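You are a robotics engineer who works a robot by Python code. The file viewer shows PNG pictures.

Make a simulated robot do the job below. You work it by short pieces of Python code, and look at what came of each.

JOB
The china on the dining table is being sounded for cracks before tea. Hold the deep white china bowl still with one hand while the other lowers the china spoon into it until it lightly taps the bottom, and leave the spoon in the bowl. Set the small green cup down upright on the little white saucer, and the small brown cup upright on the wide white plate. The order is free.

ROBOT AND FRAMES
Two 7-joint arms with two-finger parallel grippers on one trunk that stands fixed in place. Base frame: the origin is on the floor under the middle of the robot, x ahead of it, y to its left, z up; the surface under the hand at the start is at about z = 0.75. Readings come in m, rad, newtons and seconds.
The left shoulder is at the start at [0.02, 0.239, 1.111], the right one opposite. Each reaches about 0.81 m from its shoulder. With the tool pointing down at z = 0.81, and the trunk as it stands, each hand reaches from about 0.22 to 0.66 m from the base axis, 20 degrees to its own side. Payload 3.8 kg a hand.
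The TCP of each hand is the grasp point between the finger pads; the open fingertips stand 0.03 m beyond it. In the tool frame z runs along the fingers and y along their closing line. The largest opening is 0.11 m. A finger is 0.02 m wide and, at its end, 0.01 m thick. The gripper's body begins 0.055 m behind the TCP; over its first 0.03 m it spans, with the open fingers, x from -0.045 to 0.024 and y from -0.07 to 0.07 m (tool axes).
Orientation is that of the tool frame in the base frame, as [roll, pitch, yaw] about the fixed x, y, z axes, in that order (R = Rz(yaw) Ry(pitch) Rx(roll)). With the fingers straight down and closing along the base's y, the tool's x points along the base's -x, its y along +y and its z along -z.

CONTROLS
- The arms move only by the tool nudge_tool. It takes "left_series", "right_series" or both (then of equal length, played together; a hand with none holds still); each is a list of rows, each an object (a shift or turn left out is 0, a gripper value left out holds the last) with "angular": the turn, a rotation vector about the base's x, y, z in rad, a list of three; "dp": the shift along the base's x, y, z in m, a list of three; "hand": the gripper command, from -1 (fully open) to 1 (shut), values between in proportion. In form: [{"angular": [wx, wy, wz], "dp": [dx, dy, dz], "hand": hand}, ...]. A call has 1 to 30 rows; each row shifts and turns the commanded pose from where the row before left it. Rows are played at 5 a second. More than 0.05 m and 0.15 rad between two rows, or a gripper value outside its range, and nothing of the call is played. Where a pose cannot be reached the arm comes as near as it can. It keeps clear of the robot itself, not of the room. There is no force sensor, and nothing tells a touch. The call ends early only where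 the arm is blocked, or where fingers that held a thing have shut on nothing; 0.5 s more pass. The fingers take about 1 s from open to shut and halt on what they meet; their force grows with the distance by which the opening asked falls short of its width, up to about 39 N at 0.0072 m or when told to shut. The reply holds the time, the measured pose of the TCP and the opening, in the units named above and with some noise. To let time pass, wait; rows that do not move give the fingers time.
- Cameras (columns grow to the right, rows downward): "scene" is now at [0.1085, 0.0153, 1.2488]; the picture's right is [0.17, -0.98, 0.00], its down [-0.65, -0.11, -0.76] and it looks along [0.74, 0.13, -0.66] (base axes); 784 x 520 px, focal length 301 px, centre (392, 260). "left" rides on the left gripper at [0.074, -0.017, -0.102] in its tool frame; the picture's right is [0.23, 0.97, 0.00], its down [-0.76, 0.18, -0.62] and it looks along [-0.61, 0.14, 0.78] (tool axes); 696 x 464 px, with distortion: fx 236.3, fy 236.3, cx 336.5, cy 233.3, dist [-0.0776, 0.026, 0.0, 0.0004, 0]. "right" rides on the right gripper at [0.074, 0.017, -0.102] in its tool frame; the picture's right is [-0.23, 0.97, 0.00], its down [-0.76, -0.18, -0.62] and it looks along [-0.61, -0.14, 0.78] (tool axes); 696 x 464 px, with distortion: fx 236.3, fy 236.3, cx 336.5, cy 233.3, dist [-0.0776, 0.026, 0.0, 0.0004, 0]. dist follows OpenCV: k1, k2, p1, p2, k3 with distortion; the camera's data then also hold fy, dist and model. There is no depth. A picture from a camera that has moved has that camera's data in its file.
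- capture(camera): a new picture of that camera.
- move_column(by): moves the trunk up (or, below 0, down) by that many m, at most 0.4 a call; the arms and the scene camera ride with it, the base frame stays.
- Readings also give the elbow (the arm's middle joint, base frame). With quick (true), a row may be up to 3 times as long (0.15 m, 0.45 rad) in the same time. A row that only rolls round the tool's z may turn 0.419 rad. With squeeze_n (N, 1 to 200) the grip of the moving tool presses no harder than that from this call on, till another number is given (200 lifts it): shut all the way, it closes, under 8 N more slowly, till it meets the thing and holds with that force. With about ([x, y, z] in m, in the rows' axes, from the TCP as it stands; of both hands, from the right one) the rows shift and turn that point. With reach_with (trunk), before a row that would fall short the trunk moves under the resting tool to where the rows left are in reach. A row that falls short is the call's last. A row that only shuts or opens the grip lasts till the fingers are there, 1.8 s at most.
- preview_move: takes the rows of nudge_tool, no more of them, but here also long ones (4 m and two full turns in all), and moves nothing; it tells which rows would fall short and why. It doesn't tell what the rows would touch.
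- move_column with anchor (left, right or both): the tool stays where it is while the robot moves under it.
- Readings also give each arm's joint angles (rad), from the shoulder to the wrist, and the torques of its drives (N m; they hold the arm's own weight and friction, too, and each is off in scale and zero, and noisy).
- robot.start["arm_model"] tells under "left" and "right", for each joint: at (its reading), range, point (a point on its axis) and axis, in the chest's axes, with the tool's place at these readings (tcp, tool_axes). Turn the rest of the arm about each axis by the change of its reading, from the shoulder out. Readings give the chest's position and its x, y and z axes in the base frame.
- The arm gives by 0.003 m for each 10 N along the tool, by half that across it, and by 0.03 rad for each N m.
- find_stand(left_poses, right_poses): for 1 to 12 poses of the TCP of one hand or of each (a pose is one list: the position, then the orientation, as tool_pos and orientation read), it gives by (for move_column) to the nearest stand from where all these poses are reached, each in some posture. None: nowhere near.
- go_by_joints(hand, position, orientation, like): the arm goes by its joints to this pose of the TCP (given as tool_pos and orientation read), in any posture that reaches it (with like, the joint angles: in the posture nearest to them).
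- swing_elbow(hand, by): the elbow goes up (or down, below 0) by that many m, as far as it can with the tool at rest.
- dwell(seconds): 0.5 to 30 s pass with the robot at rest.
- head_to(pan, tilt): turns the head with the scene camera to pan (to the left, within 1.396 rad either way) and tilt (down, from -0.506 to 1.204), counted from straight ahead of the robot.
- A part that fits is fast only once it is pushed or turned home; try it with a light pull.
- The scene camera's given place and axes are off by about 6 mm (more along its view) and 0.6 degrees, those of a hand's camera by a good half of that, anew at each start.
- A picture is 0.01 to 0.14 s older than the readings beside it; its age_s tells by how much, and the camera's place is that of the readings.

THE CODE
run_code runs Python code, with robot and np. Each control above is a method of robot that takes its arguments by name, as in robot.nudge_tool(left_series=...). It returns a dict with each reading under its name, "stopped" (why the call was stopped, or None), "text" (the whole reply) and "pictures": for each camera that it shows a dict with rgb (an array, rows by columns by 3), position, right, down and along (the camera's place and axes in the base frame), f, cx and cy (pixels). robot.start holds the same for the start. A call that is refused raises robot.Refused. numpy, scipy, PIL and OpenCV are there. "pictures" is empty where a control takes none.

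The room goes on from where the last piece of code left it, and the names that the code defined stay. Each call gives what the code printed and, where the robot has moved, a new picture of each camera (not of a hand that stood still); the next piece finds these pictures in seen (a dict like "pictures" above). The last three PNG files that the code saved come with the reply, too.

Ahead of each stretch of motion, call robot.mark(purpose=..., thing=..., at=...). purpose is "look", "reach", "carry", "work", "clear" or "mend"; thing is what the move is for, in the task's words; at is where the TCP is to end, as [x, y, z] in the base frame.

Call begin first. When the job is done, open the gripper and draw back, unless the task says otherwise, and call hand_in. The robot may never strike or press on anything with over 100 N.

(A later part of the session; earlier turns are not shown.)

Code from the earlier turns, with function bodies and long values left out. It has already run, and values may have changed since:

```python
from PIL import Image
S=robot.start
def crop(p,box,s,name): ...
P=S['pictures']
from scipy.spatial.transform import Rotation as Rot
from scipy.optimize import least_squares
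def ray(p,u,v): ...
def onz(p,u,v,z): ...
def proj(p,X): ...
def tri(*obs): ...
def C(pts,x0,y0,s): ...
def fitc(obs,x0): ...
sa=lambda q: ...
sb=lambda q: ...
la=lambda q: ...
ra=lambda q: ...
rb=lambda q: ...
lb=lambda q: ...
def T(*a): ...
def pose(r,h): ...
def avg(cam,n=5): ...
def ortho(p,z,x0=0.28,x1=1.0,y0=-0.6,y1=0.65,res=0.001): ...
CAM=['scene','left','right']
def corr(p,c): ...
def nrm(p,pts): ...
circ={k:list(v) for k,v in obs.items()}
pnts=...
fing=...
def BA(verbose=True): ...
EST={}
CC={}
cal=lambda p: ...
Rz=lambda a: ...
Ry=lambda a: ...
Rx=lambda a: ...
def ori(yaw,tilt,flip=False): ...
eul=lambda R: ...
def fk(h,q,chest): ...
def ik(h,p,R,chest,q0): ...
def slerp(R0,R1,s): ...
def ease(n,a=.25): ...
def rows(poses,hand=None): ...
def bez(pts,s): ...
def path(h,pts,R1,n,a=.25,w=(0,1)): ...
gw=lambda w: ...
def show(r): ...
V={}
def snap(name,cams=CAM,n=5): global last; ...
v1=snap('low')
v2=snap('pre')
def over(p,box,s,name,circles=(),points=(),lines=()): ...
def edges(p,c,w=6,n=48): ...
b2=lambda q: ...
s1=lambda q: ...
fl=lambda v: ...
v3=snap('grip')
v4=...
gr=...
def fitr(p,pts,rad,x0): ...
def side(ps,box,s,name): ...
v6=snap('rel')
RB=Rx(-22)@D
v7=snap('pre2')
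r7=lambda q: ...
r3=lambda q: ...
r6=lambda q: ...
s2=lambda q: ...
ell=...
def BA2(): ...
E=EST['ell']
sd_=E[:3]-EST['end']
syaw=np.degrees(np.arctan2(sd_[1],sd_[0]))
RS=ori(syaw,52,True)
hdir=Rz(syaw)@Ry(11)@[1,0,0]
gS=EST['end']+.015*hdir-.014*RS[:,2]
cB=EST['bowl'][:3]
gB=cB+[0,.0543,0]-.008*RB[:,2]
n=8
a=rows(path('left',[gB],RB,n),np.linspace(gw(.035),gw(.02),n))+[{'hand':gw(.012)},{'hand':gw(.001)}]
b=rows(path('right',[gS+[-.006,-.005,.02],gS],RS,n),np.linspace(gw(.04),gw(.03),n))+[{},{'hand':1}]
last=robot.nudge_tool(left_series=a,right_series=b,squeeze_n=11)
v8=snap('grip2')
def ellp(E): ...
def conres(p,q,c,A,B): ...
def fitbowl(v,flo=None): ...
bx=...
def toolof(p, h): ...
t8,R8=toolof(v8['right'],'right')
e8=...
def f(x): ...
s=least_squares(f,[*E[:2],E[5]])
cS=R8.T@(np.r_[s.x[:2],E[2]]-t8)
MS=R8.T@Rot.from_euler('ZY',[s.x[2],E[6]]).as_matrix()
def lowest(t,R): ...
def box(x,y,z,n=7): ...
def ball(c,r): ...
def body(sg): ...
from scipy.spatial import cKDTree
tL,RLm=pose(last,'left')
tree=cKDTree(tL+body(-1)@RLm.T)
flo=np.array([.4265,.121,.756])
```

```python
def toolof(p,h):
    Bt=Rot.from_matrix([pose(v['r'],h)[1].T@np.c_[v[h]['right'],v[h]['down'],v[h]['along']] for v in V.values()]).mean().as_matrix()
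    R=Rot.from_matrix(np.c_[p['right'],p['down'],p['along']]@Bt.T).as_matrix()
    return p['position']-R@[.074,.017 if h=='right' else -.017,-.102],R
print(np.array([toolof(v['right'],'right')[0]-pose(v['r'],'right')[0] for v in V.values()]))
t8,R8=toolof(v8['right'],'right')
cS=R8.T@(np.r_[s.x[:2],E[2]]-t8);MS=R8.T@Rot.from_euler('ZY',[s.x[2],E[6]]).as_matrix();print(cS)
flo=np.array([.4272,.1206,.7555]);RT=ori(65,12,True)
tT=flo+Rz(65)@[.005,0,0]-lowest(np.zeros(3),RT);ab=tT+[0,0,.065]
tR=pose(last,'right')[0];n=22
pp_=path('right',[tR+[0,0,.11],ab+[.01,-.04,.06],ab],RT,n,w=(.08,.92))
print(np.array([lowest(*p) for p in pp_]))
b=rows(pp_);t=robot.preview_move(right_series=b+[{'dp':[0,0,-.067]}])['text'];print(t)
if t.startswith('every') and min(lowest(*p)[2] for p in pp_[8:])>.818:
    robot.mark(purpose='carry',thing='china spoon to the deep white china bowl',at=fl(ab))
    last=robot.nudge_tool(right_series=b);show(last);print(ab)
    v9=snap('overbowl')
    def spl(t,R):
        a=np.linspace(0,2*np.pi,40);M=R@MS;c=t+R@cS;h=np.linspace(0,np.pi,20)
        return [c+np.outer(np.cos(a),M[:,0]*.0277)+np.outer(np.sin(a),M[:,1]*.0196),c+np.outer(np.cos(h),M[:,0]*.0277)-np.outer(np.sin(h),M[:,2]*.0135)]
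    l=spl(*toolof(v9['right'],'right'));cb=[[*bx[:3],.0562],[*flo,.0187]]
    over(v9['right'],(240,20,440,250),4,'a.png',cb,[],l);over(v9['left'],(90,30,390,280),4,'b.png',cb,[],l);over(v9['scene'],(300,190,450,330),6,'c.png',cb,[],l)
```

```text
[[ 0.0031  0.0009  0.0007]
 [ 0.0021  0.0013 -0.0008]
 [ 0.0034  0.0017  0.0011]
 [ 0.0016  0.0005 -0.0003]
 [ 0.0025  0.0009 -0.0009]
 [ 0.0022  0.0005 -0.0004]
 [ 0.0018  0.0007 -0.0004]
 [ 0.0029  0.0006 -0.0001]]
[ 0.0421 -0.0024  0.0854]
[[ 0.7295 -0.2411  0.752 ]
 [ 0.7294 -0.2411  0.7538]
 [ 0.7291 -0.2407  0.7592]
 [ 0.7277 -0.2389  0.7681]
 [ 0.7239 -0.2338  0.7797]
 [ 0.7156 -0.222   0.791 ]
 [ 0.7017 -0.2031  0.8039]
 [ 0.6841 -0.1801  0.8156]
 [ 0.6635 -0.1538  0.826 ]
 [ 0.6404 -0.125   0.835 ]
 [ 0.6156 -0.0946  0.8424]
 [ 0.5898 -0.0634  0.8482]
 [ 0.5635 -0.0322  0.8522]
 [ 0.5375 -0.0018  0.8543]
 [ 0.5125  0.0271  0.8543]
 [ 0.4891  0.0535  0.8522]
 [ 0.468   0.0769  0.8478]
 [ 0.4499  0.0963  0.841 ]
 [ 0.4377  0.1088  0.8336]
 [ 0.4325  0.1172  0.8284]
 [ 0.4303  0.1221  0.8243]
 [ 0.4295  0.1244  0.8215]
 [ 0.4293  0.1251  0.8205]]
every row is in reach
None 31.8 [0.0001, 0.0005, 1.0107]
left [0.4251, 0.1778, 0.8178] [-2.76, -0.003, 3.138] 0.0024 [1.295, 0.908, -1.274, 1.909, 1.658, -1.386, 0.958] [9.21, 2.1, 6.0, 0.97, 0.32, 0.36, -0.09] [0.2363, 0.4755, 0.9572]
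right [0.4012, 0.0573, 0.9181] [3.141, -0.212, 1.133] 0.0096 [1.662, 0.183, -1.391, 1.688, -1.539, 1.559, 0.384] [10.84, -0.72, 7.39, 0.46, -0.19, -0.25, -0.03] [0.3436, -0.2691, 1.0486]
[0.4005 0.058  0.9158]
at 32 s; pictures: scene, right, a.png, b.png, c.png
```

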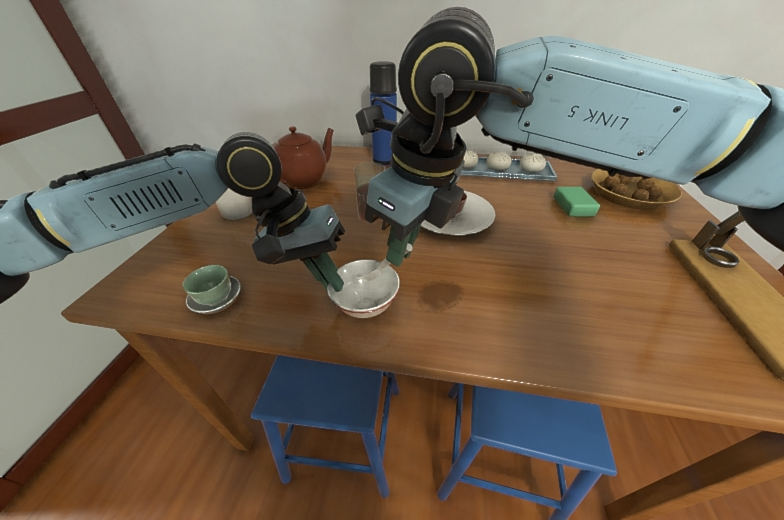

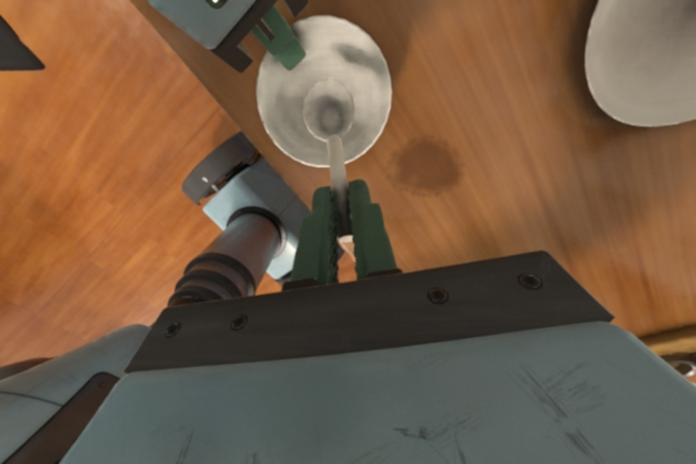

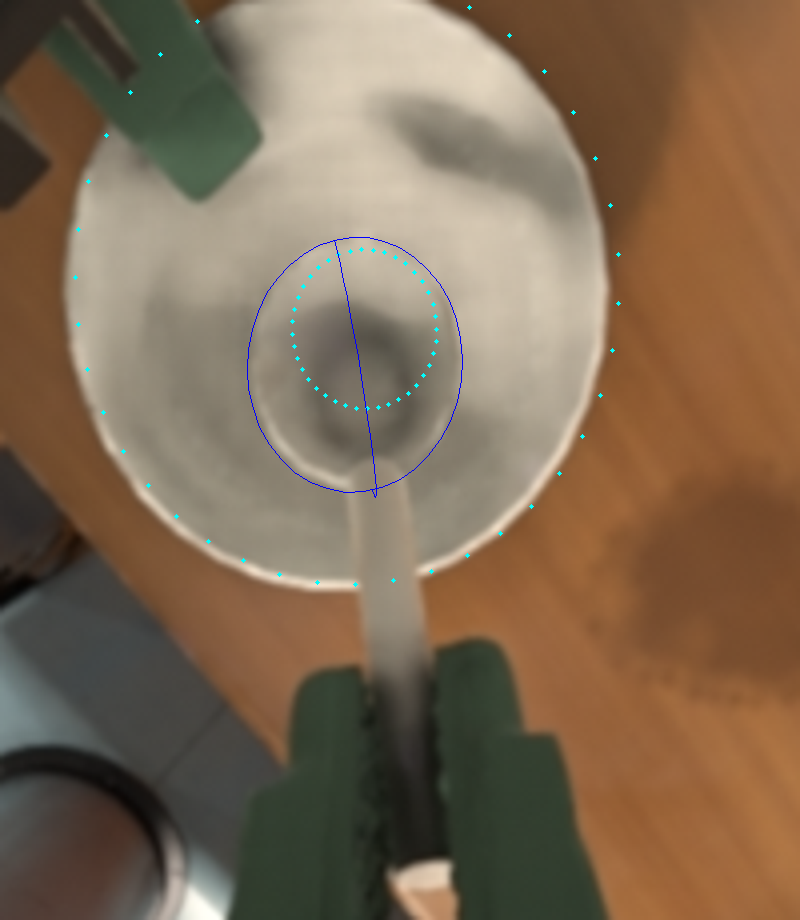

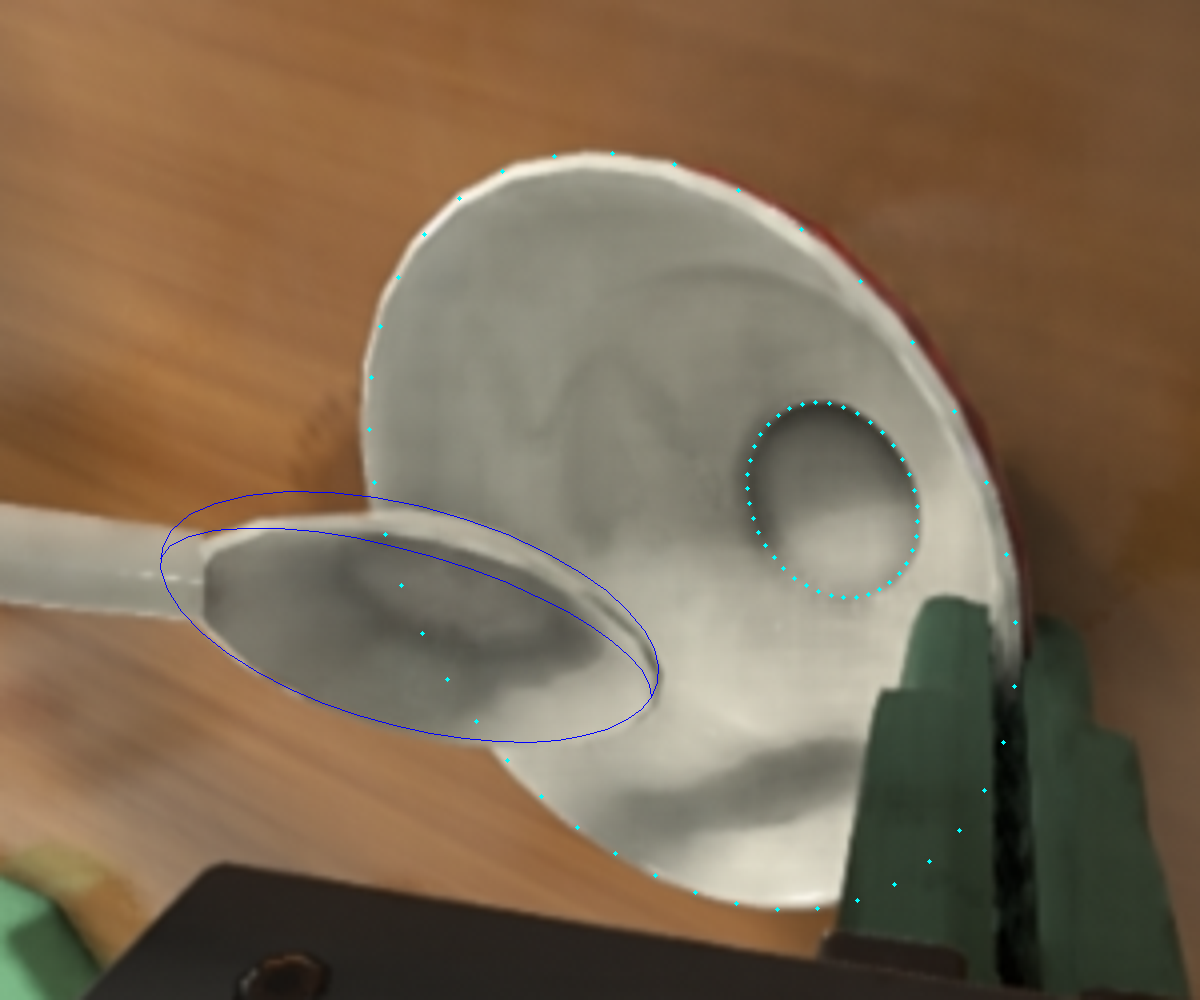

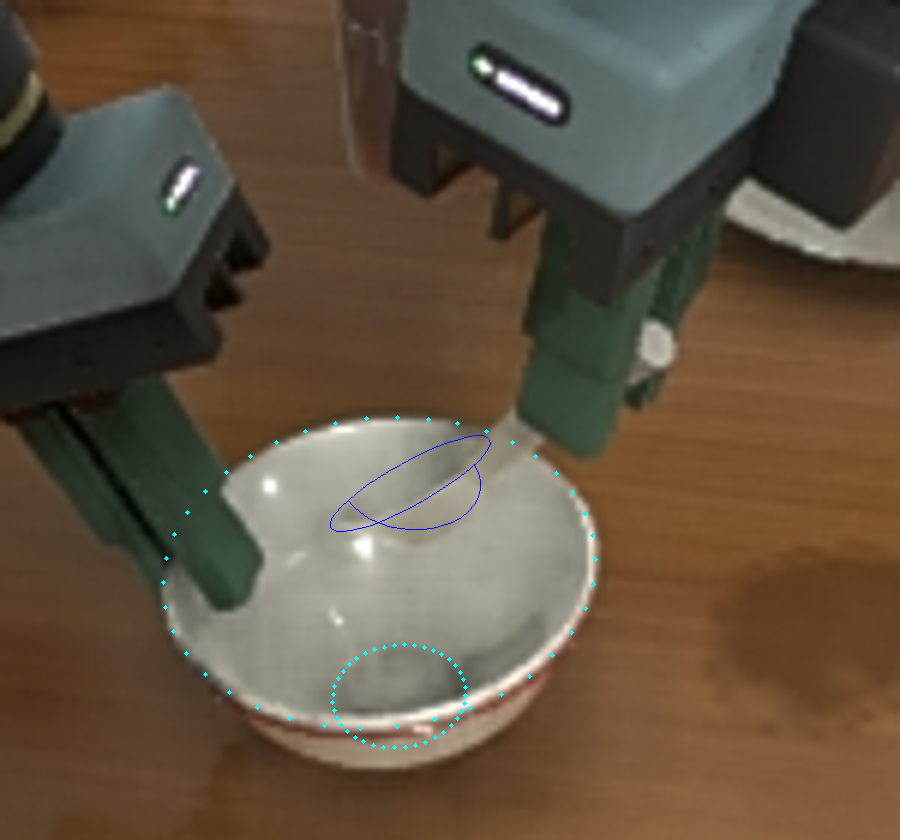

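```python
eL9=C([(203,548),(255,521),(350,515),(440,528),(530,565),(600,615),(645,675),(640,716),(600,737),(520,747),(420,738),(320,700),(240,650),(205,615)],90,30,4)
eR9=C([(250,370),(258,425),(290,465),(340,486),(420,465),(450,415),(460,355),(445,290)],240,20,4)
t9,R9=toolof(v9['right'],'right')
def f(x):
    M=Rot.from_rotvec(x[3:6]).as_matrix()@R9@MS;c=t9+R9@cS+x[:3]
    return np.r_[conres(v9['left'],eL9,c,M[:,0]*x[6],M[:,1]*x[7]),conres(v9['right'],eR9+e8,c+x[8:11],M[:,0]*x[6],M[:,1]*x[7]),x[3:6]/.03,(x[6:8]-[.0277,.0196])/.0006,x[8:11]/.001]
s9=least_squares(f,[0]*6+[.0277,.0196,0,0,0],x_scale=.01);print(s9.x,s9.fun.std())
lo=lowest(t9,R9)+s9.x[:3];print(lo,lo-flo,Rz(-65)@(lo-flo))
print(fitr(cal(v9['right']),edges(v9['right'],[*bx[:3],.0562],5)[1],.0562,bx[:3]))
def enh(p,box,s,name):
    a=p['rgb'][box[1]:box[3],box[0]:box[2]].astype(float);a=np.clip((a-100)*2.4,0,255).astype(np.uint8)
    Image.fromarray(a).resize((a.shape[1]*s,a.shape[0]*s),Image.BICUBIC).save(name)
enh(v9['scene'],(325,235,425,320),10,'a.png');side([v8['right'],v9['right']],(290,65,380,255),5,'b.png');crop(v9['left'],(0,60,280,300),4,'c.png')
```

```text
[ 0.0023 -0.0003 -0.0009  0.0268 -0.0102 -0.0389  0.0263  0.0193 -0.0022
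  0.      0.0005] 0.7370240354629313
[0.4328 0.1244 0.8197] [0.0056 0.0038 0.0642] [ 0.0058 -0.0035  0.0642]
(array([0.4246, 0.1222, 0.8099]), np.float64(0.00019030365225115883))
at 32 s; pictures: a.png, b.png, c.png
```

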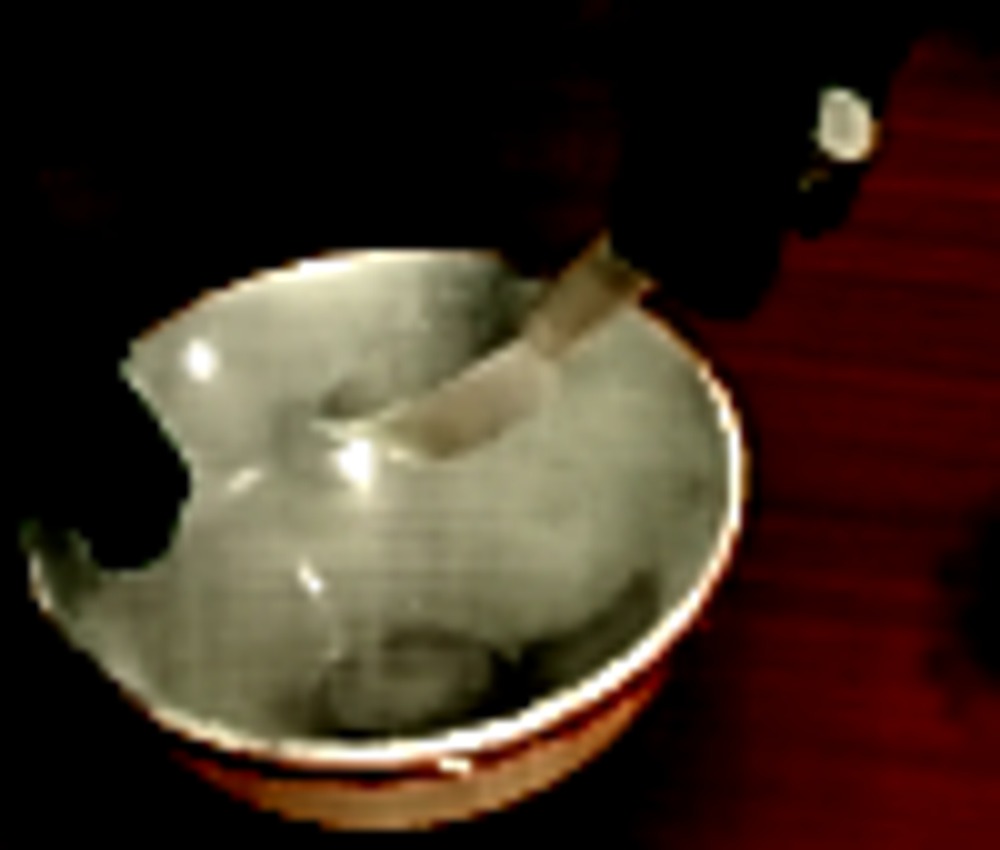

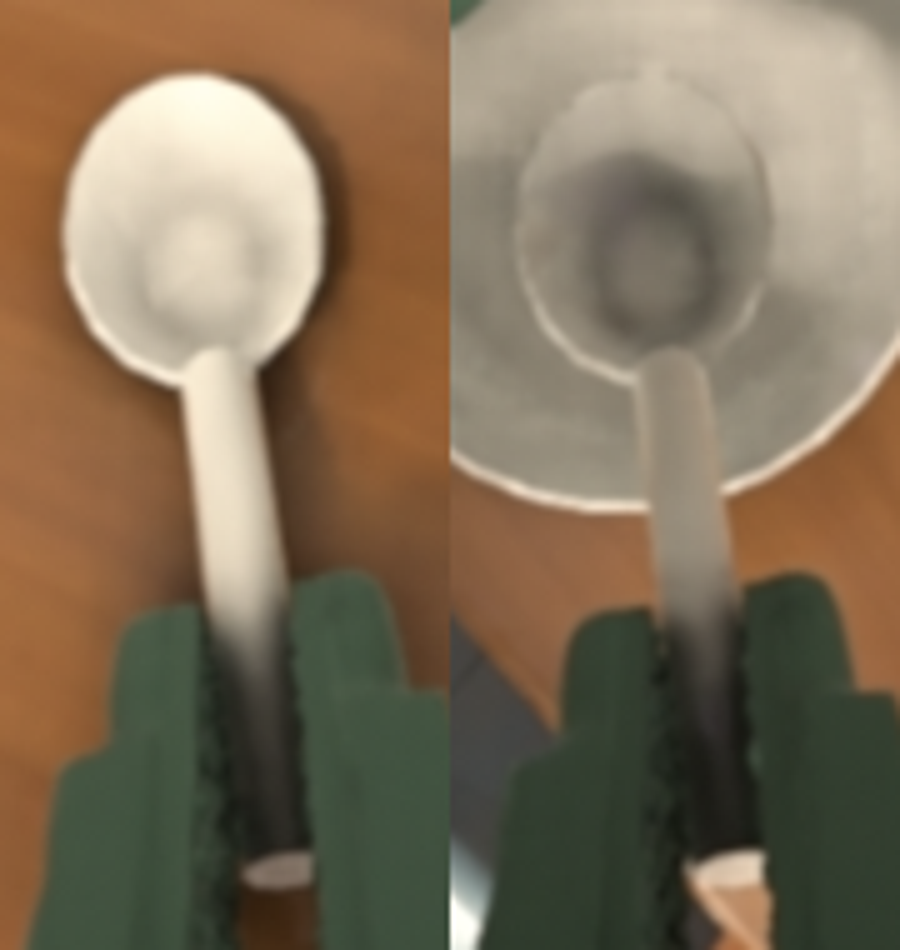

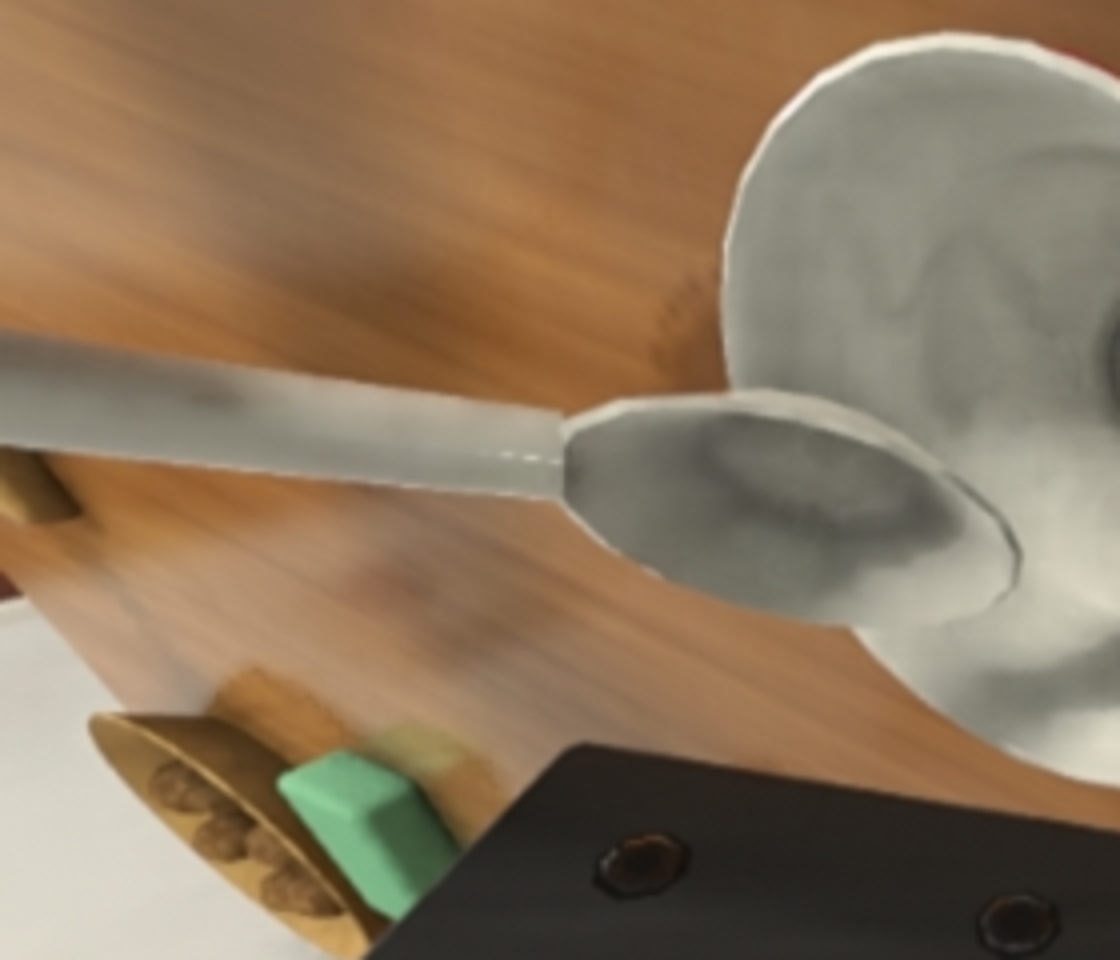

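```python
tR,Rm=pose(last,'right');loT=Rm.T@(lo-tR)
R2=ori(65,9,True);tgt=flo+Rz(65)@[.004,0,0]
dz=np.cumsum([0,.005,.010,.012,.012,.009,.006,.004,.003,.003,.002]);poses=[]
for z in dz:
    k=min(1,z/.048);R=slerp(Rm,R2,k);q=np.r_[lo[:2]+(tgt-lo)[:2]*k,lo[2]-z];poses.append((q-R@loT,R))
robot.mark(purpose='work',thing='china spoon, lightly tapping the bottom of the deep white china bowl',at=fl(poses[-1][0]))
last=robot.nudge_tool(right_series=rows(poses));show(last);print(poses[-1][0])
v10=snap('tap')
side([v9['right'],v10['right']],(290,65,380,255),5,'a.png')
over(v10['left'],(90,30,390,280),4,'b.png',cb,[],[]);crop(v10['scene'],(310,220,440,330),7,'c.png')
```

```text
None 34.1 [0.0, 0.0004, 1.0107]
left [0.425, 0.1776, 0.8179] [-2.762, -0.003, 3.138] 0.0024 [1.297, 0.908, -1.276, 1.909, 1.656, -1.386, 0.96] [9.22, 2.75, 5.81, 1.51, 0.38, 0.43, -0.15] [0.2342, 0.4743, 0.959]
right [0.3982, 0.0609, 0.8563] [3.14, -0.166, 1.133] 0.0097 [1.578, 0.161, -1.48, 1.686, -1.618, 1.508, 0.393] [10.69, -0.6, 6.89, 0.86, -0.2, -0.25, 0.06] [0.3449, -0.2586, 1.0154]
[0.3998 0.062  0.856 ]
at 34 s; pictures: scene, right, a.png, b.png, c.png
```

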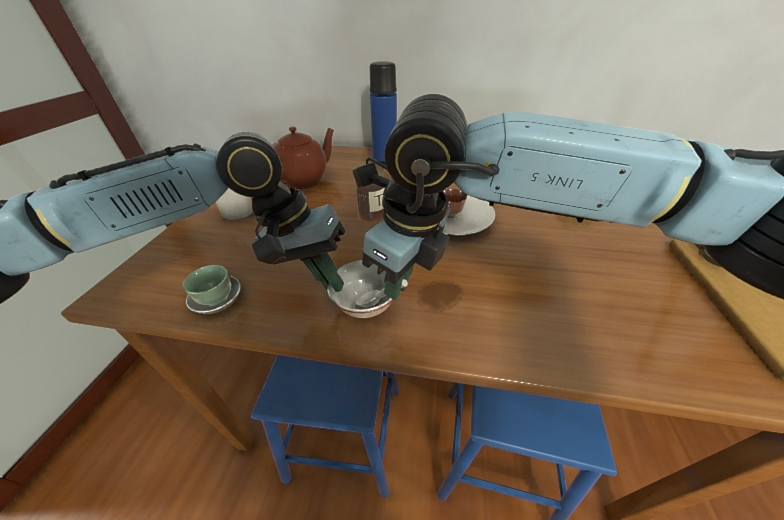

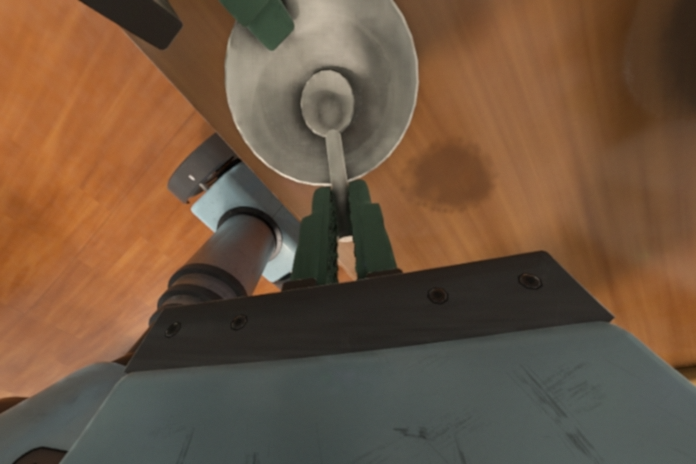

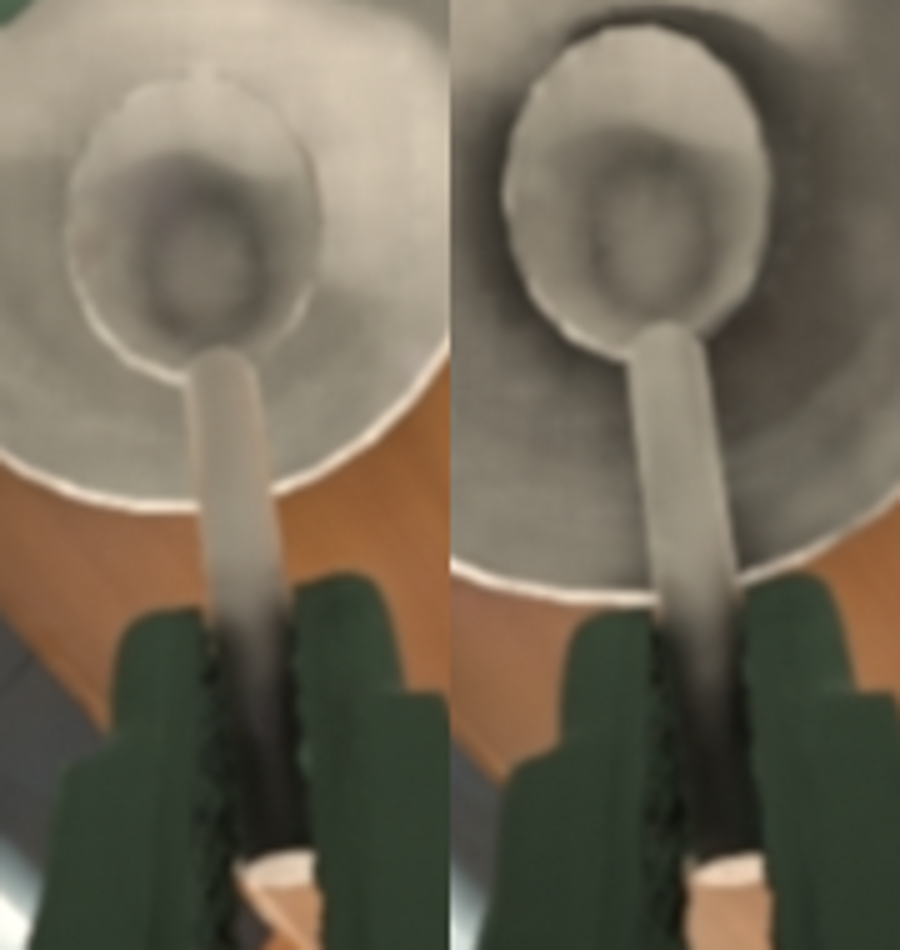

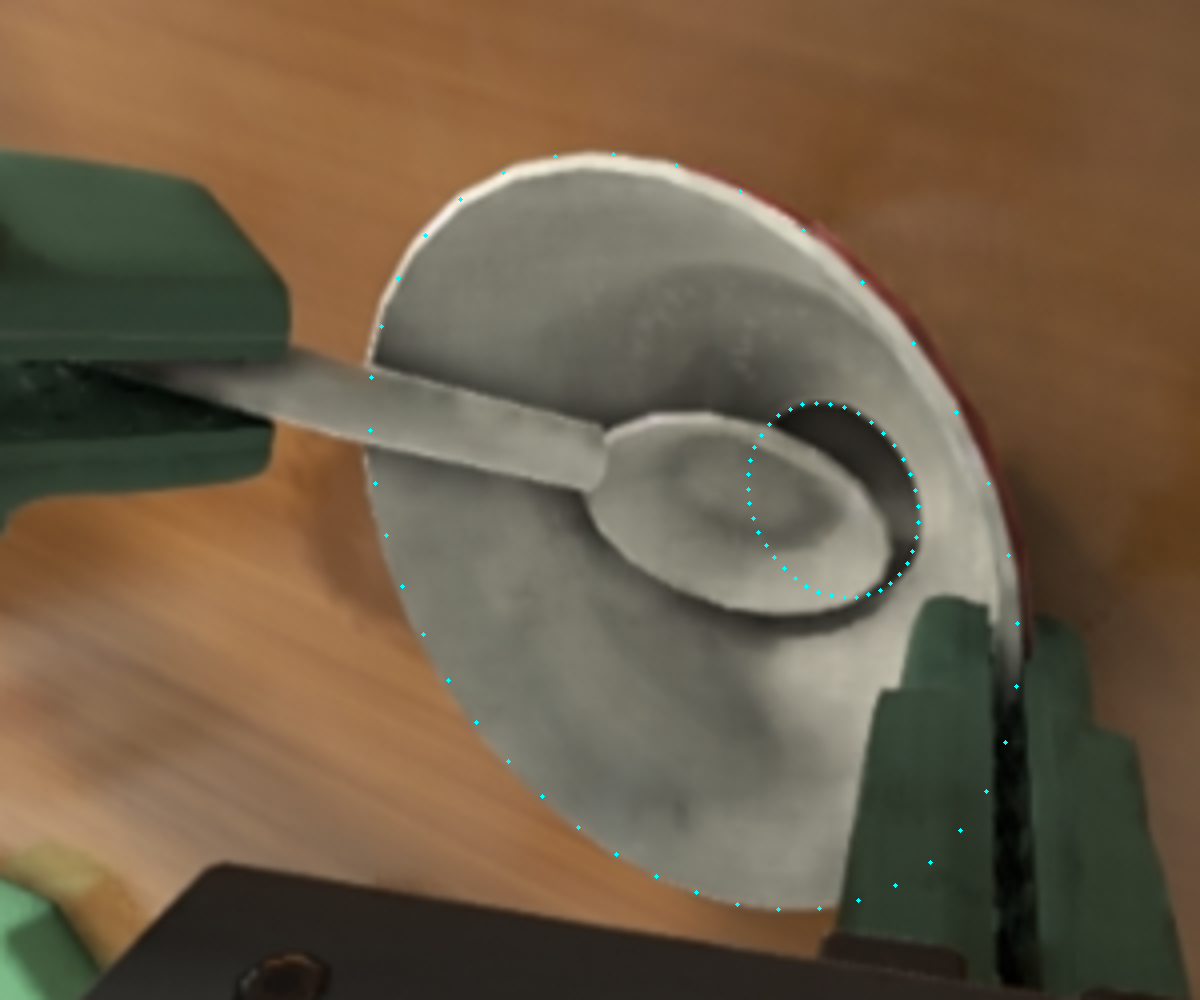

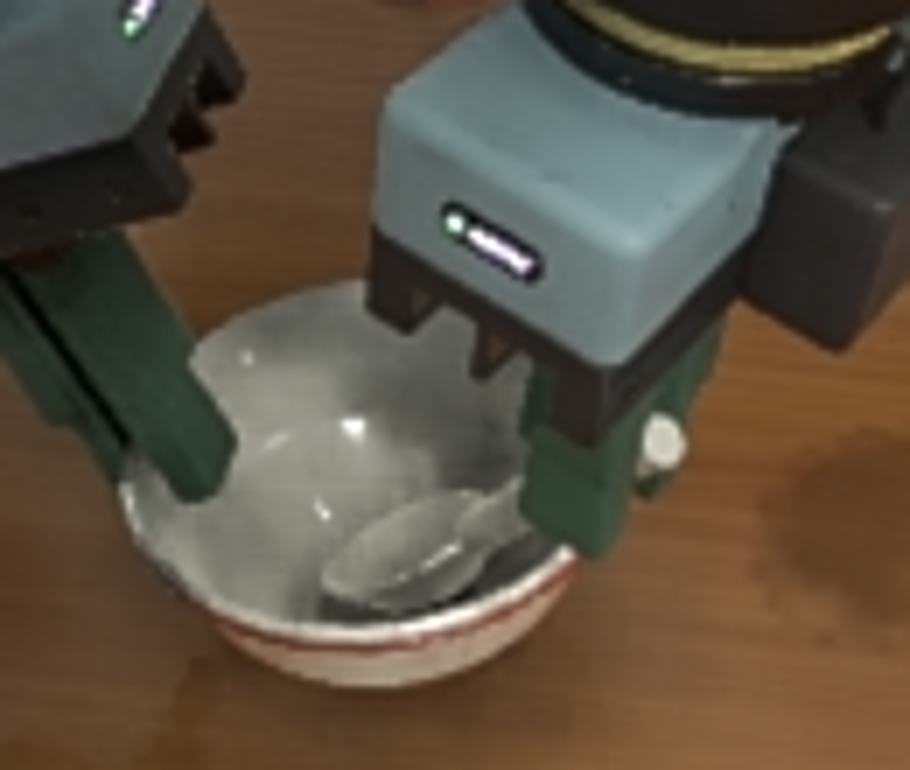

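```python
eL10=C([(604,432),(650,414),(700,411),(760,424),(820,454),(865,490),(889,530),(890,570),(870,597),(830,612),(780,615),(720,607),(660,582),(612,545),(588,500)],90,30,4)
eR10=C([(x-450,y) for x,y in[(632,25),(580,38),(535,80),(510,140),(503,200),(522,280),(565,337),(615,360),(715,328),(752,280),(772,190),(758,115),(725,60),(680,31)]],290,65,5)
t10,R10=toolof(v10['right'],'right')
def f(x):
    M=Rot.from_euler('ZYX',x[3:6]).as_matrix();c=x[:3]
    return np.r_[conres(v10['left'],eL10,c,M[:,0]*x[6],M[:,1]*x[7])/.5,conres(v10['right'],eR10,c+x[8:11],M[:,0]*x[6],M[:,1]*x[7])/.5,(x[3:6]-np.radians([65,40,0]))/.04,(x[6:8]-[.027,.0194])/.0006,(x[8:11]-dR)/.0007]
rr=fitr(cal(v10['right']),edges(v10['right'],[*bx[:3],.0562],6)[1],.0562,bx[:3]);b10=fitbowl(v8);print(rr);dR=rr[0]-bx[:3]
s10=least_squares(f,[*(t10+R10@cS),1.13,.7,0,.027,.0194,0,0,0],x_scale=.01);x=s10.x;print(x,np.degrees(x[3:6]),s10.fun.std())
M=Rot.from_euler('ZYX',x[3:6]).as_matrix()
for n_,v in dict(centre=[0,0,0],tip=[x[6],0,0],belly=[0,0,-.013],front=[.012,0,-.013]).items(): print(n_,Rz(-65)@(x[:3]+M@v-flo))
print('rim in spoon frame',M.T@(bx[:3]+Rz(65)@[-.0545,0,.0014]-x[:3]))
end=T((cal(v10['scene']),C([(664,440)],310,220,7)),(cal(v10['right']),C([(725-450,870)],290,65,5)));print(end,M.T@(end[0]-x[:3]))
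def enh(p,box,s,name,lo=30,g=1.6):
    a=p['rgb'][box[1]:box[3],box[0]:box[2]].astype(float);a=np.clip((a-lo)*g,0,255).astype(np.uint8)
    Image.fromarray(a).resize((a.shape[1]*s,a.shape[0]*s),Image.BICUBIC).save(name)
enh(v10['left'],(225,105,340,205),9,'a.png');enh(v9['left'],(225,105,340,205),9,'b.png',60,1.7);enh(v10['right'],(275,45,385,160),8,'c.png')
```

```text
rim [0.4274 0.1218 0.8094] tilt [-1.7815 -0.4659] floor [0.4278 0.1201 0.7553] 0.246708313392276
(array([0.4256, 0.1206, 0.8096]), np.float64(0.00016724730629540707))
[ 0.4254  0.1176  0.7803  1.1029  0.6588 -0.0294  0.0275  0.0191 -0.0014
 -0.0016 -0.0005] [63.1891 37.7488 -1.6864] 0.6196666538224602
centre [-0.0034  0.0003  0.0248]
tip [ 0.0183 -0.0003  0.008 ]
belly [-0.0114  0.0002  0.0145]
front [-0.0019 -0.0001  0.0072]
rim in spoon frame [-0.0581 -0.0012 -0.0061]
(array([0.3943, 0.0536, 0.8542]), [np.float64(0.001), np.float64(0.001)]) [-0.1016 -0.0015  0.0148]
at 34 s; pictures: a.png, b.png, c.png
```

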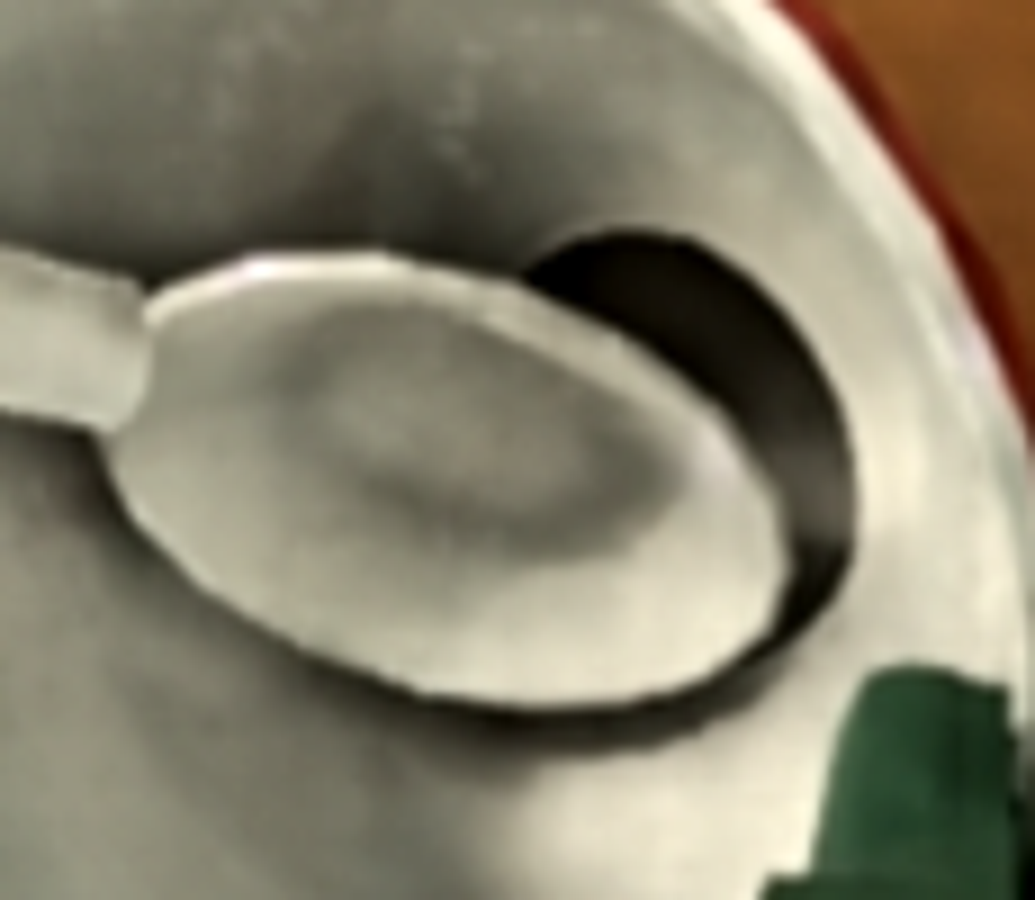

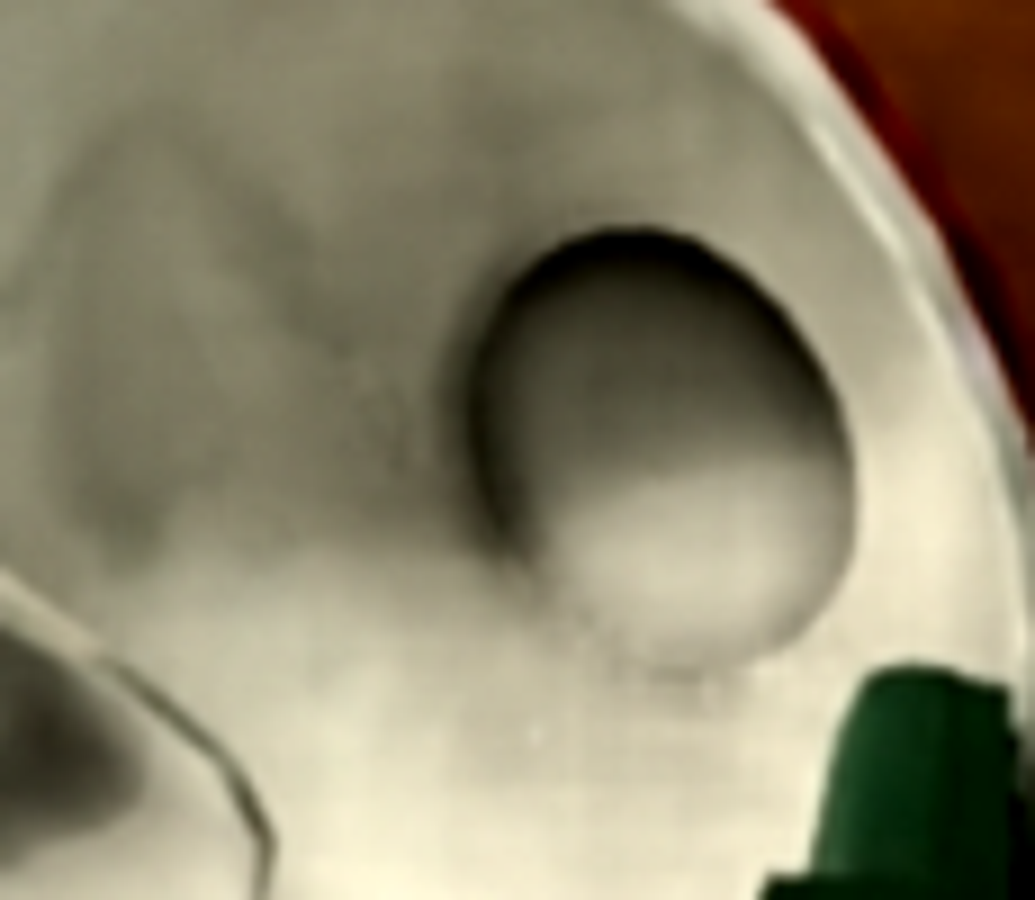

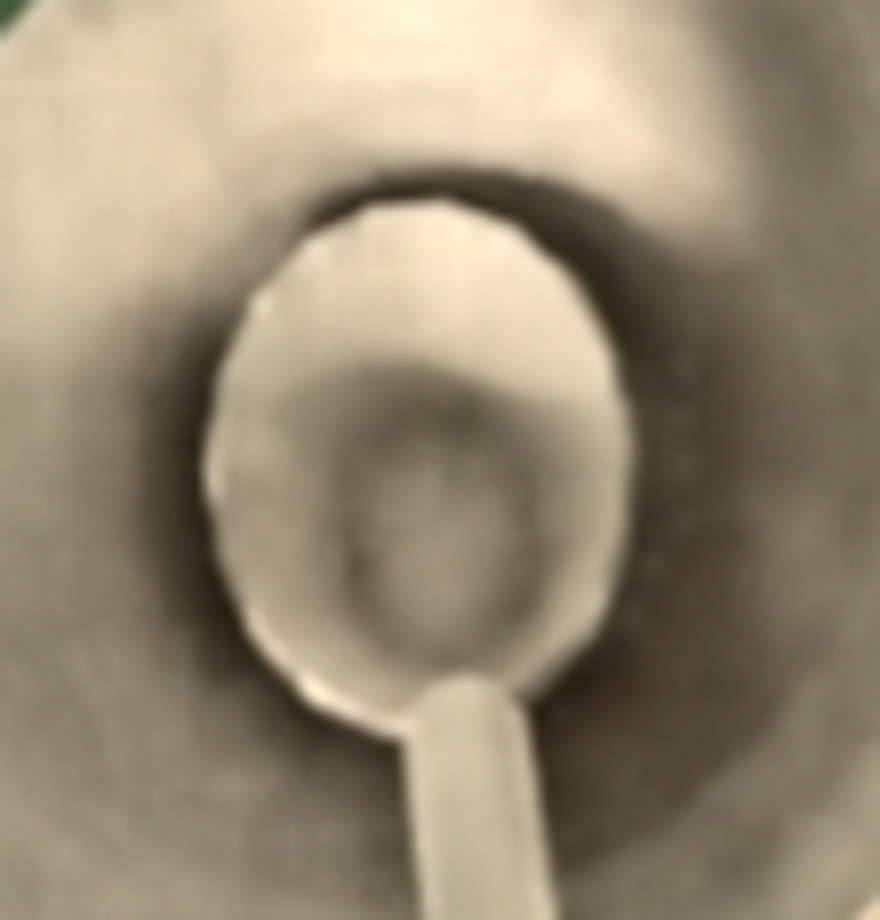

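```python
def plane(p,a,b):
    o,d1=ray(cal(p),*a);_,d2=ray(cal(p),*b);n=np.cross(d1,d2);return o,n/np.linalg.norm(n)
oL,nL=plane(v10['left'],*C([(368,403),(595,458)],90,30,4))
H=[]
for uv in C([(697-450,590),(667-450,360)],290,65,5):
    o,d=ray(cal(v10['right']),*uv);o=o-dR;H.append(o+d*((oL-o)@nL)/(d@nL))
u=(H[1]-H[0])/np.linalg.norm(H[1]-H[0]);print(H,np.degrees(np.arcsin(u[2])))
an=np.linspace(0,2*np.pi,720);rim=bx[:3]+(np.c_[np.cos(an),np.sin(an),0*an]*.0545)@Rot.from_rotvec([*bx[3:5],0]).as_matrix().T
print('handle axis to rim',np.linalg.norm(np.cross(rim-H[0],u),axis=1).min())
```

```text
[array([0.4067, 0.0765, 0.8262]), array([0.4167, 0.0974, 0.7948])] -53.511362502320836
handle axis to rim 0.01260553186507091
at 34 s; pictures: none, as the robot has not moved
```

```python
tR,Rm=pose(last,'right');piv=flo+Rz(65)@[.010,0,.005];ax=Rz(65)@[0,-1,0]
poses=[]
for g in np.radians([0,1.6,3.3,4.8]):
    Q=Rot.from_rotvec(ax*g).as_matrix();poses.append((piv+Q@(tR-piv),Q@Rm))
print(poses[-1][0]-tR);assert poses[-1][0][2]<tR[2]
robot.mark(purpose='carry',thing='china spoon, laid to rest in the deep white china bowl',at=fl(poses[-1][0]))
last=robot.nudge_tool(right_series=rows(poses));show(last)
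tR,Rm=pose(last,'right');endR=np.array([.385,-.10,.95])
b=[{'hand':gw(.04)},{}]+rows(path('right',[tR+[-.012,-.025,.08],endR],ori(50,20,True),10,w=(.3,1)))
t=robot.preview_move(right_series=b)['text'];print(t)
if t.startswith('every'):
    robot.mark(purpose='clear',thing='china spoon',at=fl(endR))
    last=robot.nudge_tool(right_series=b);show(last)
    v11=snap('left_spoon')
    over(v11['left'],(90,30,390,280),4,'b.png',cb);crop(v11['scene'],(310,220,440,330),7,'c.png')
```

```text
[-0.0033 -0.007  -0.0067]
None 35.2 [0.0, 0.0004, 1.0107]
left [0.4249, 0.1772, 0.8181] [-2.763, -0.001, 3.135] 0.0024 [1.297, 0.906, -1.276, 1.913, 1.655, -1.388, 0.96] [9.01, 2.94, 5.74, 0.38, 0.2, 0.17, -0.01] [0.2342, 0.4743, 0.959]
right [0.3946, 0.0547, 0.848] [3.138, -0.247, 1.134] 0.0096 [1.546, 0.227, -1.48, 1.784, -1.681, 1.436, 0.424] [10.61, 0.03, 5.91, 0.3, 0.11, 0.69, -0.07] [0.3397, -0.2822, 1.0075]
every row is in reach
None 38.5 [0.0004, -0.001, 1.0104]
left [0.425, 0.1778, 0.8178] [-2.76, -0.003, 3.136] 0.0024 [1.297, 0.908, -1.274, 1.909, 1.66, -1.388, 0.96] [9.29, 1.93, 5.84, 1.31, 0.34, 0.41, -0.06] [0.2374, 0.4739, 0.9585]
right [0.3865, -0.0989, 0.951] [-3.136, -0.342, 0.871] 0.0403 [1.676, 0.71, -1.288, 2.103, -1.494, 1.534, 0.546] [10.51, -0.14, 6.82, -0.35, -0.14, -0.18, -0.01] [0.2829, -0.4269, 1.0462]
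at 38 s; pictures: scene, right, b.png, c.png
```

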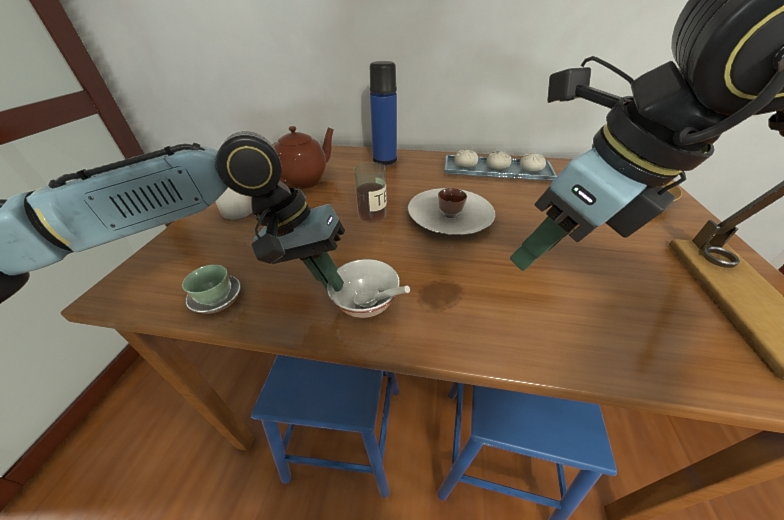

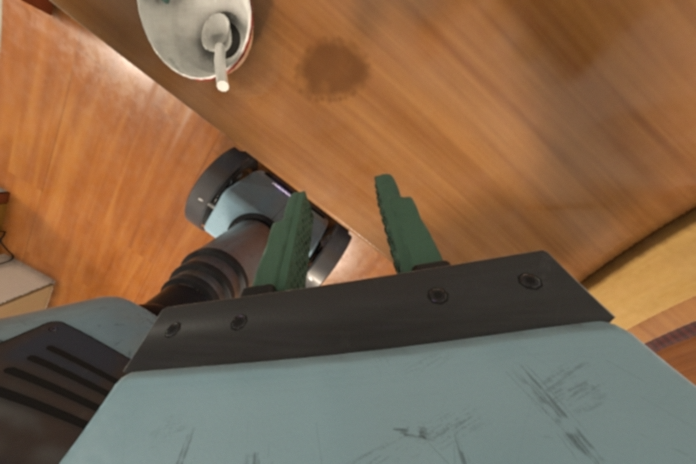

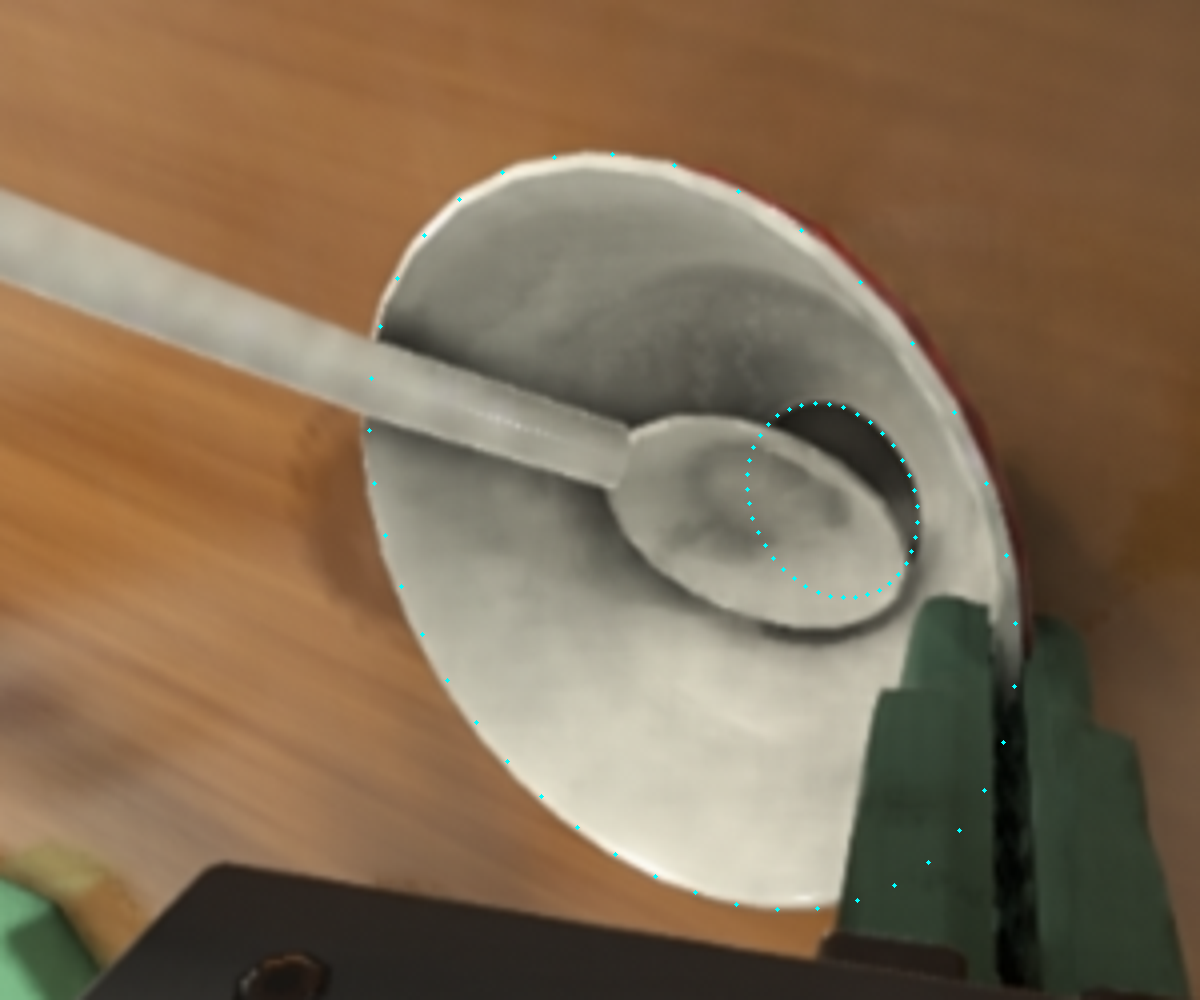

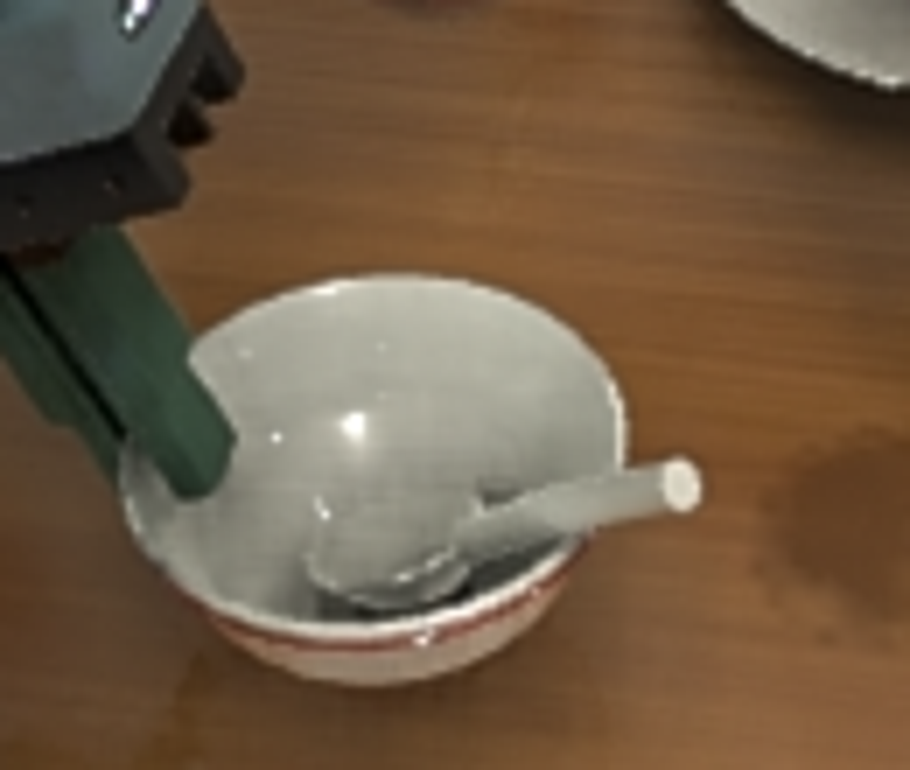

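```python
tL,Rm=pose(last,'left');endL=tL+[-.035,.085,.125]
a=[{'hand':gw(.028)},{}]+rows(path('left',[tL-.09*Rm[:,2],endL],None,9),np.r_[[gw(.028)]*4,np.linspace(gw(.045),-1,5)])
t=robot.preview_move(left_series=a)['text'];print(t)
if t.startswith('every'):
    robot.mark(purpose='clear',thing='deep white china bowl',at=fl(endL))
    last=robot.nudge_tool(left_series=a);show(last)
    v12=snap('end')
    crop(v12['scene'],(170,160,510,330),4,'a.png')
    Image.fromarray(np.clip(np.abs(v12['scene']['rgb'].astype(int)-v2['scene']['rgb'])*3,0,255).astype(np.uint8)).save('b.png')
    for k in('bowl','saucer','plate'): print(k,fitr(cal(v12['scene']),edges(v12['scene'],EST[k],3)[1],EST[k][3],EST[k][:3]),EST[k])
```

```text
every row is in reach
None 41.3 [0.0003, -0.001, 1.0104]
left [0.3903, 0.2615, 0.9424] [-2.755, -0.006, 3.14] 0.11 [1.468, 1.122, -1.091, 1.946, 1.936, -1.655, 0.894] [8.19, 1.34, 5.49, -0.37, 0.32, 0.22, -0.04] [0.1849, 0.5197, 1.0074]
right [0.3866, -0.0994, 0.951] [-3.136, -0.342, 0.871] 0.0403 [1.676, 0.712, -1.288, 2.103, -1.492, 1.536, 0.545] [9.96, -1.21, 6.62, -0.02, -0.3, -0.3, -0.03] [0.2829, -0.4272, 1.0469]
bowl (array([0.4245, 0.1193, 0.8113]), np.float64(0.0007737595881679203)) [0.4255 0.1196 0.8102 0.0562]
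saucer (array([0.3977, 0.376 , 0.7738]), np.float64(2.1552011783618008e-06)) [0.3996 0.3784 0.7716 0.0423]
plate (array([ 0.7274, -0.0106,  0.7736]), np.float64(0.0006008300088972016)) [ 0.7286 -0.0107  0.7729  0.0999]
at 41 s; pictures: scene, left, a.png, b.png
```

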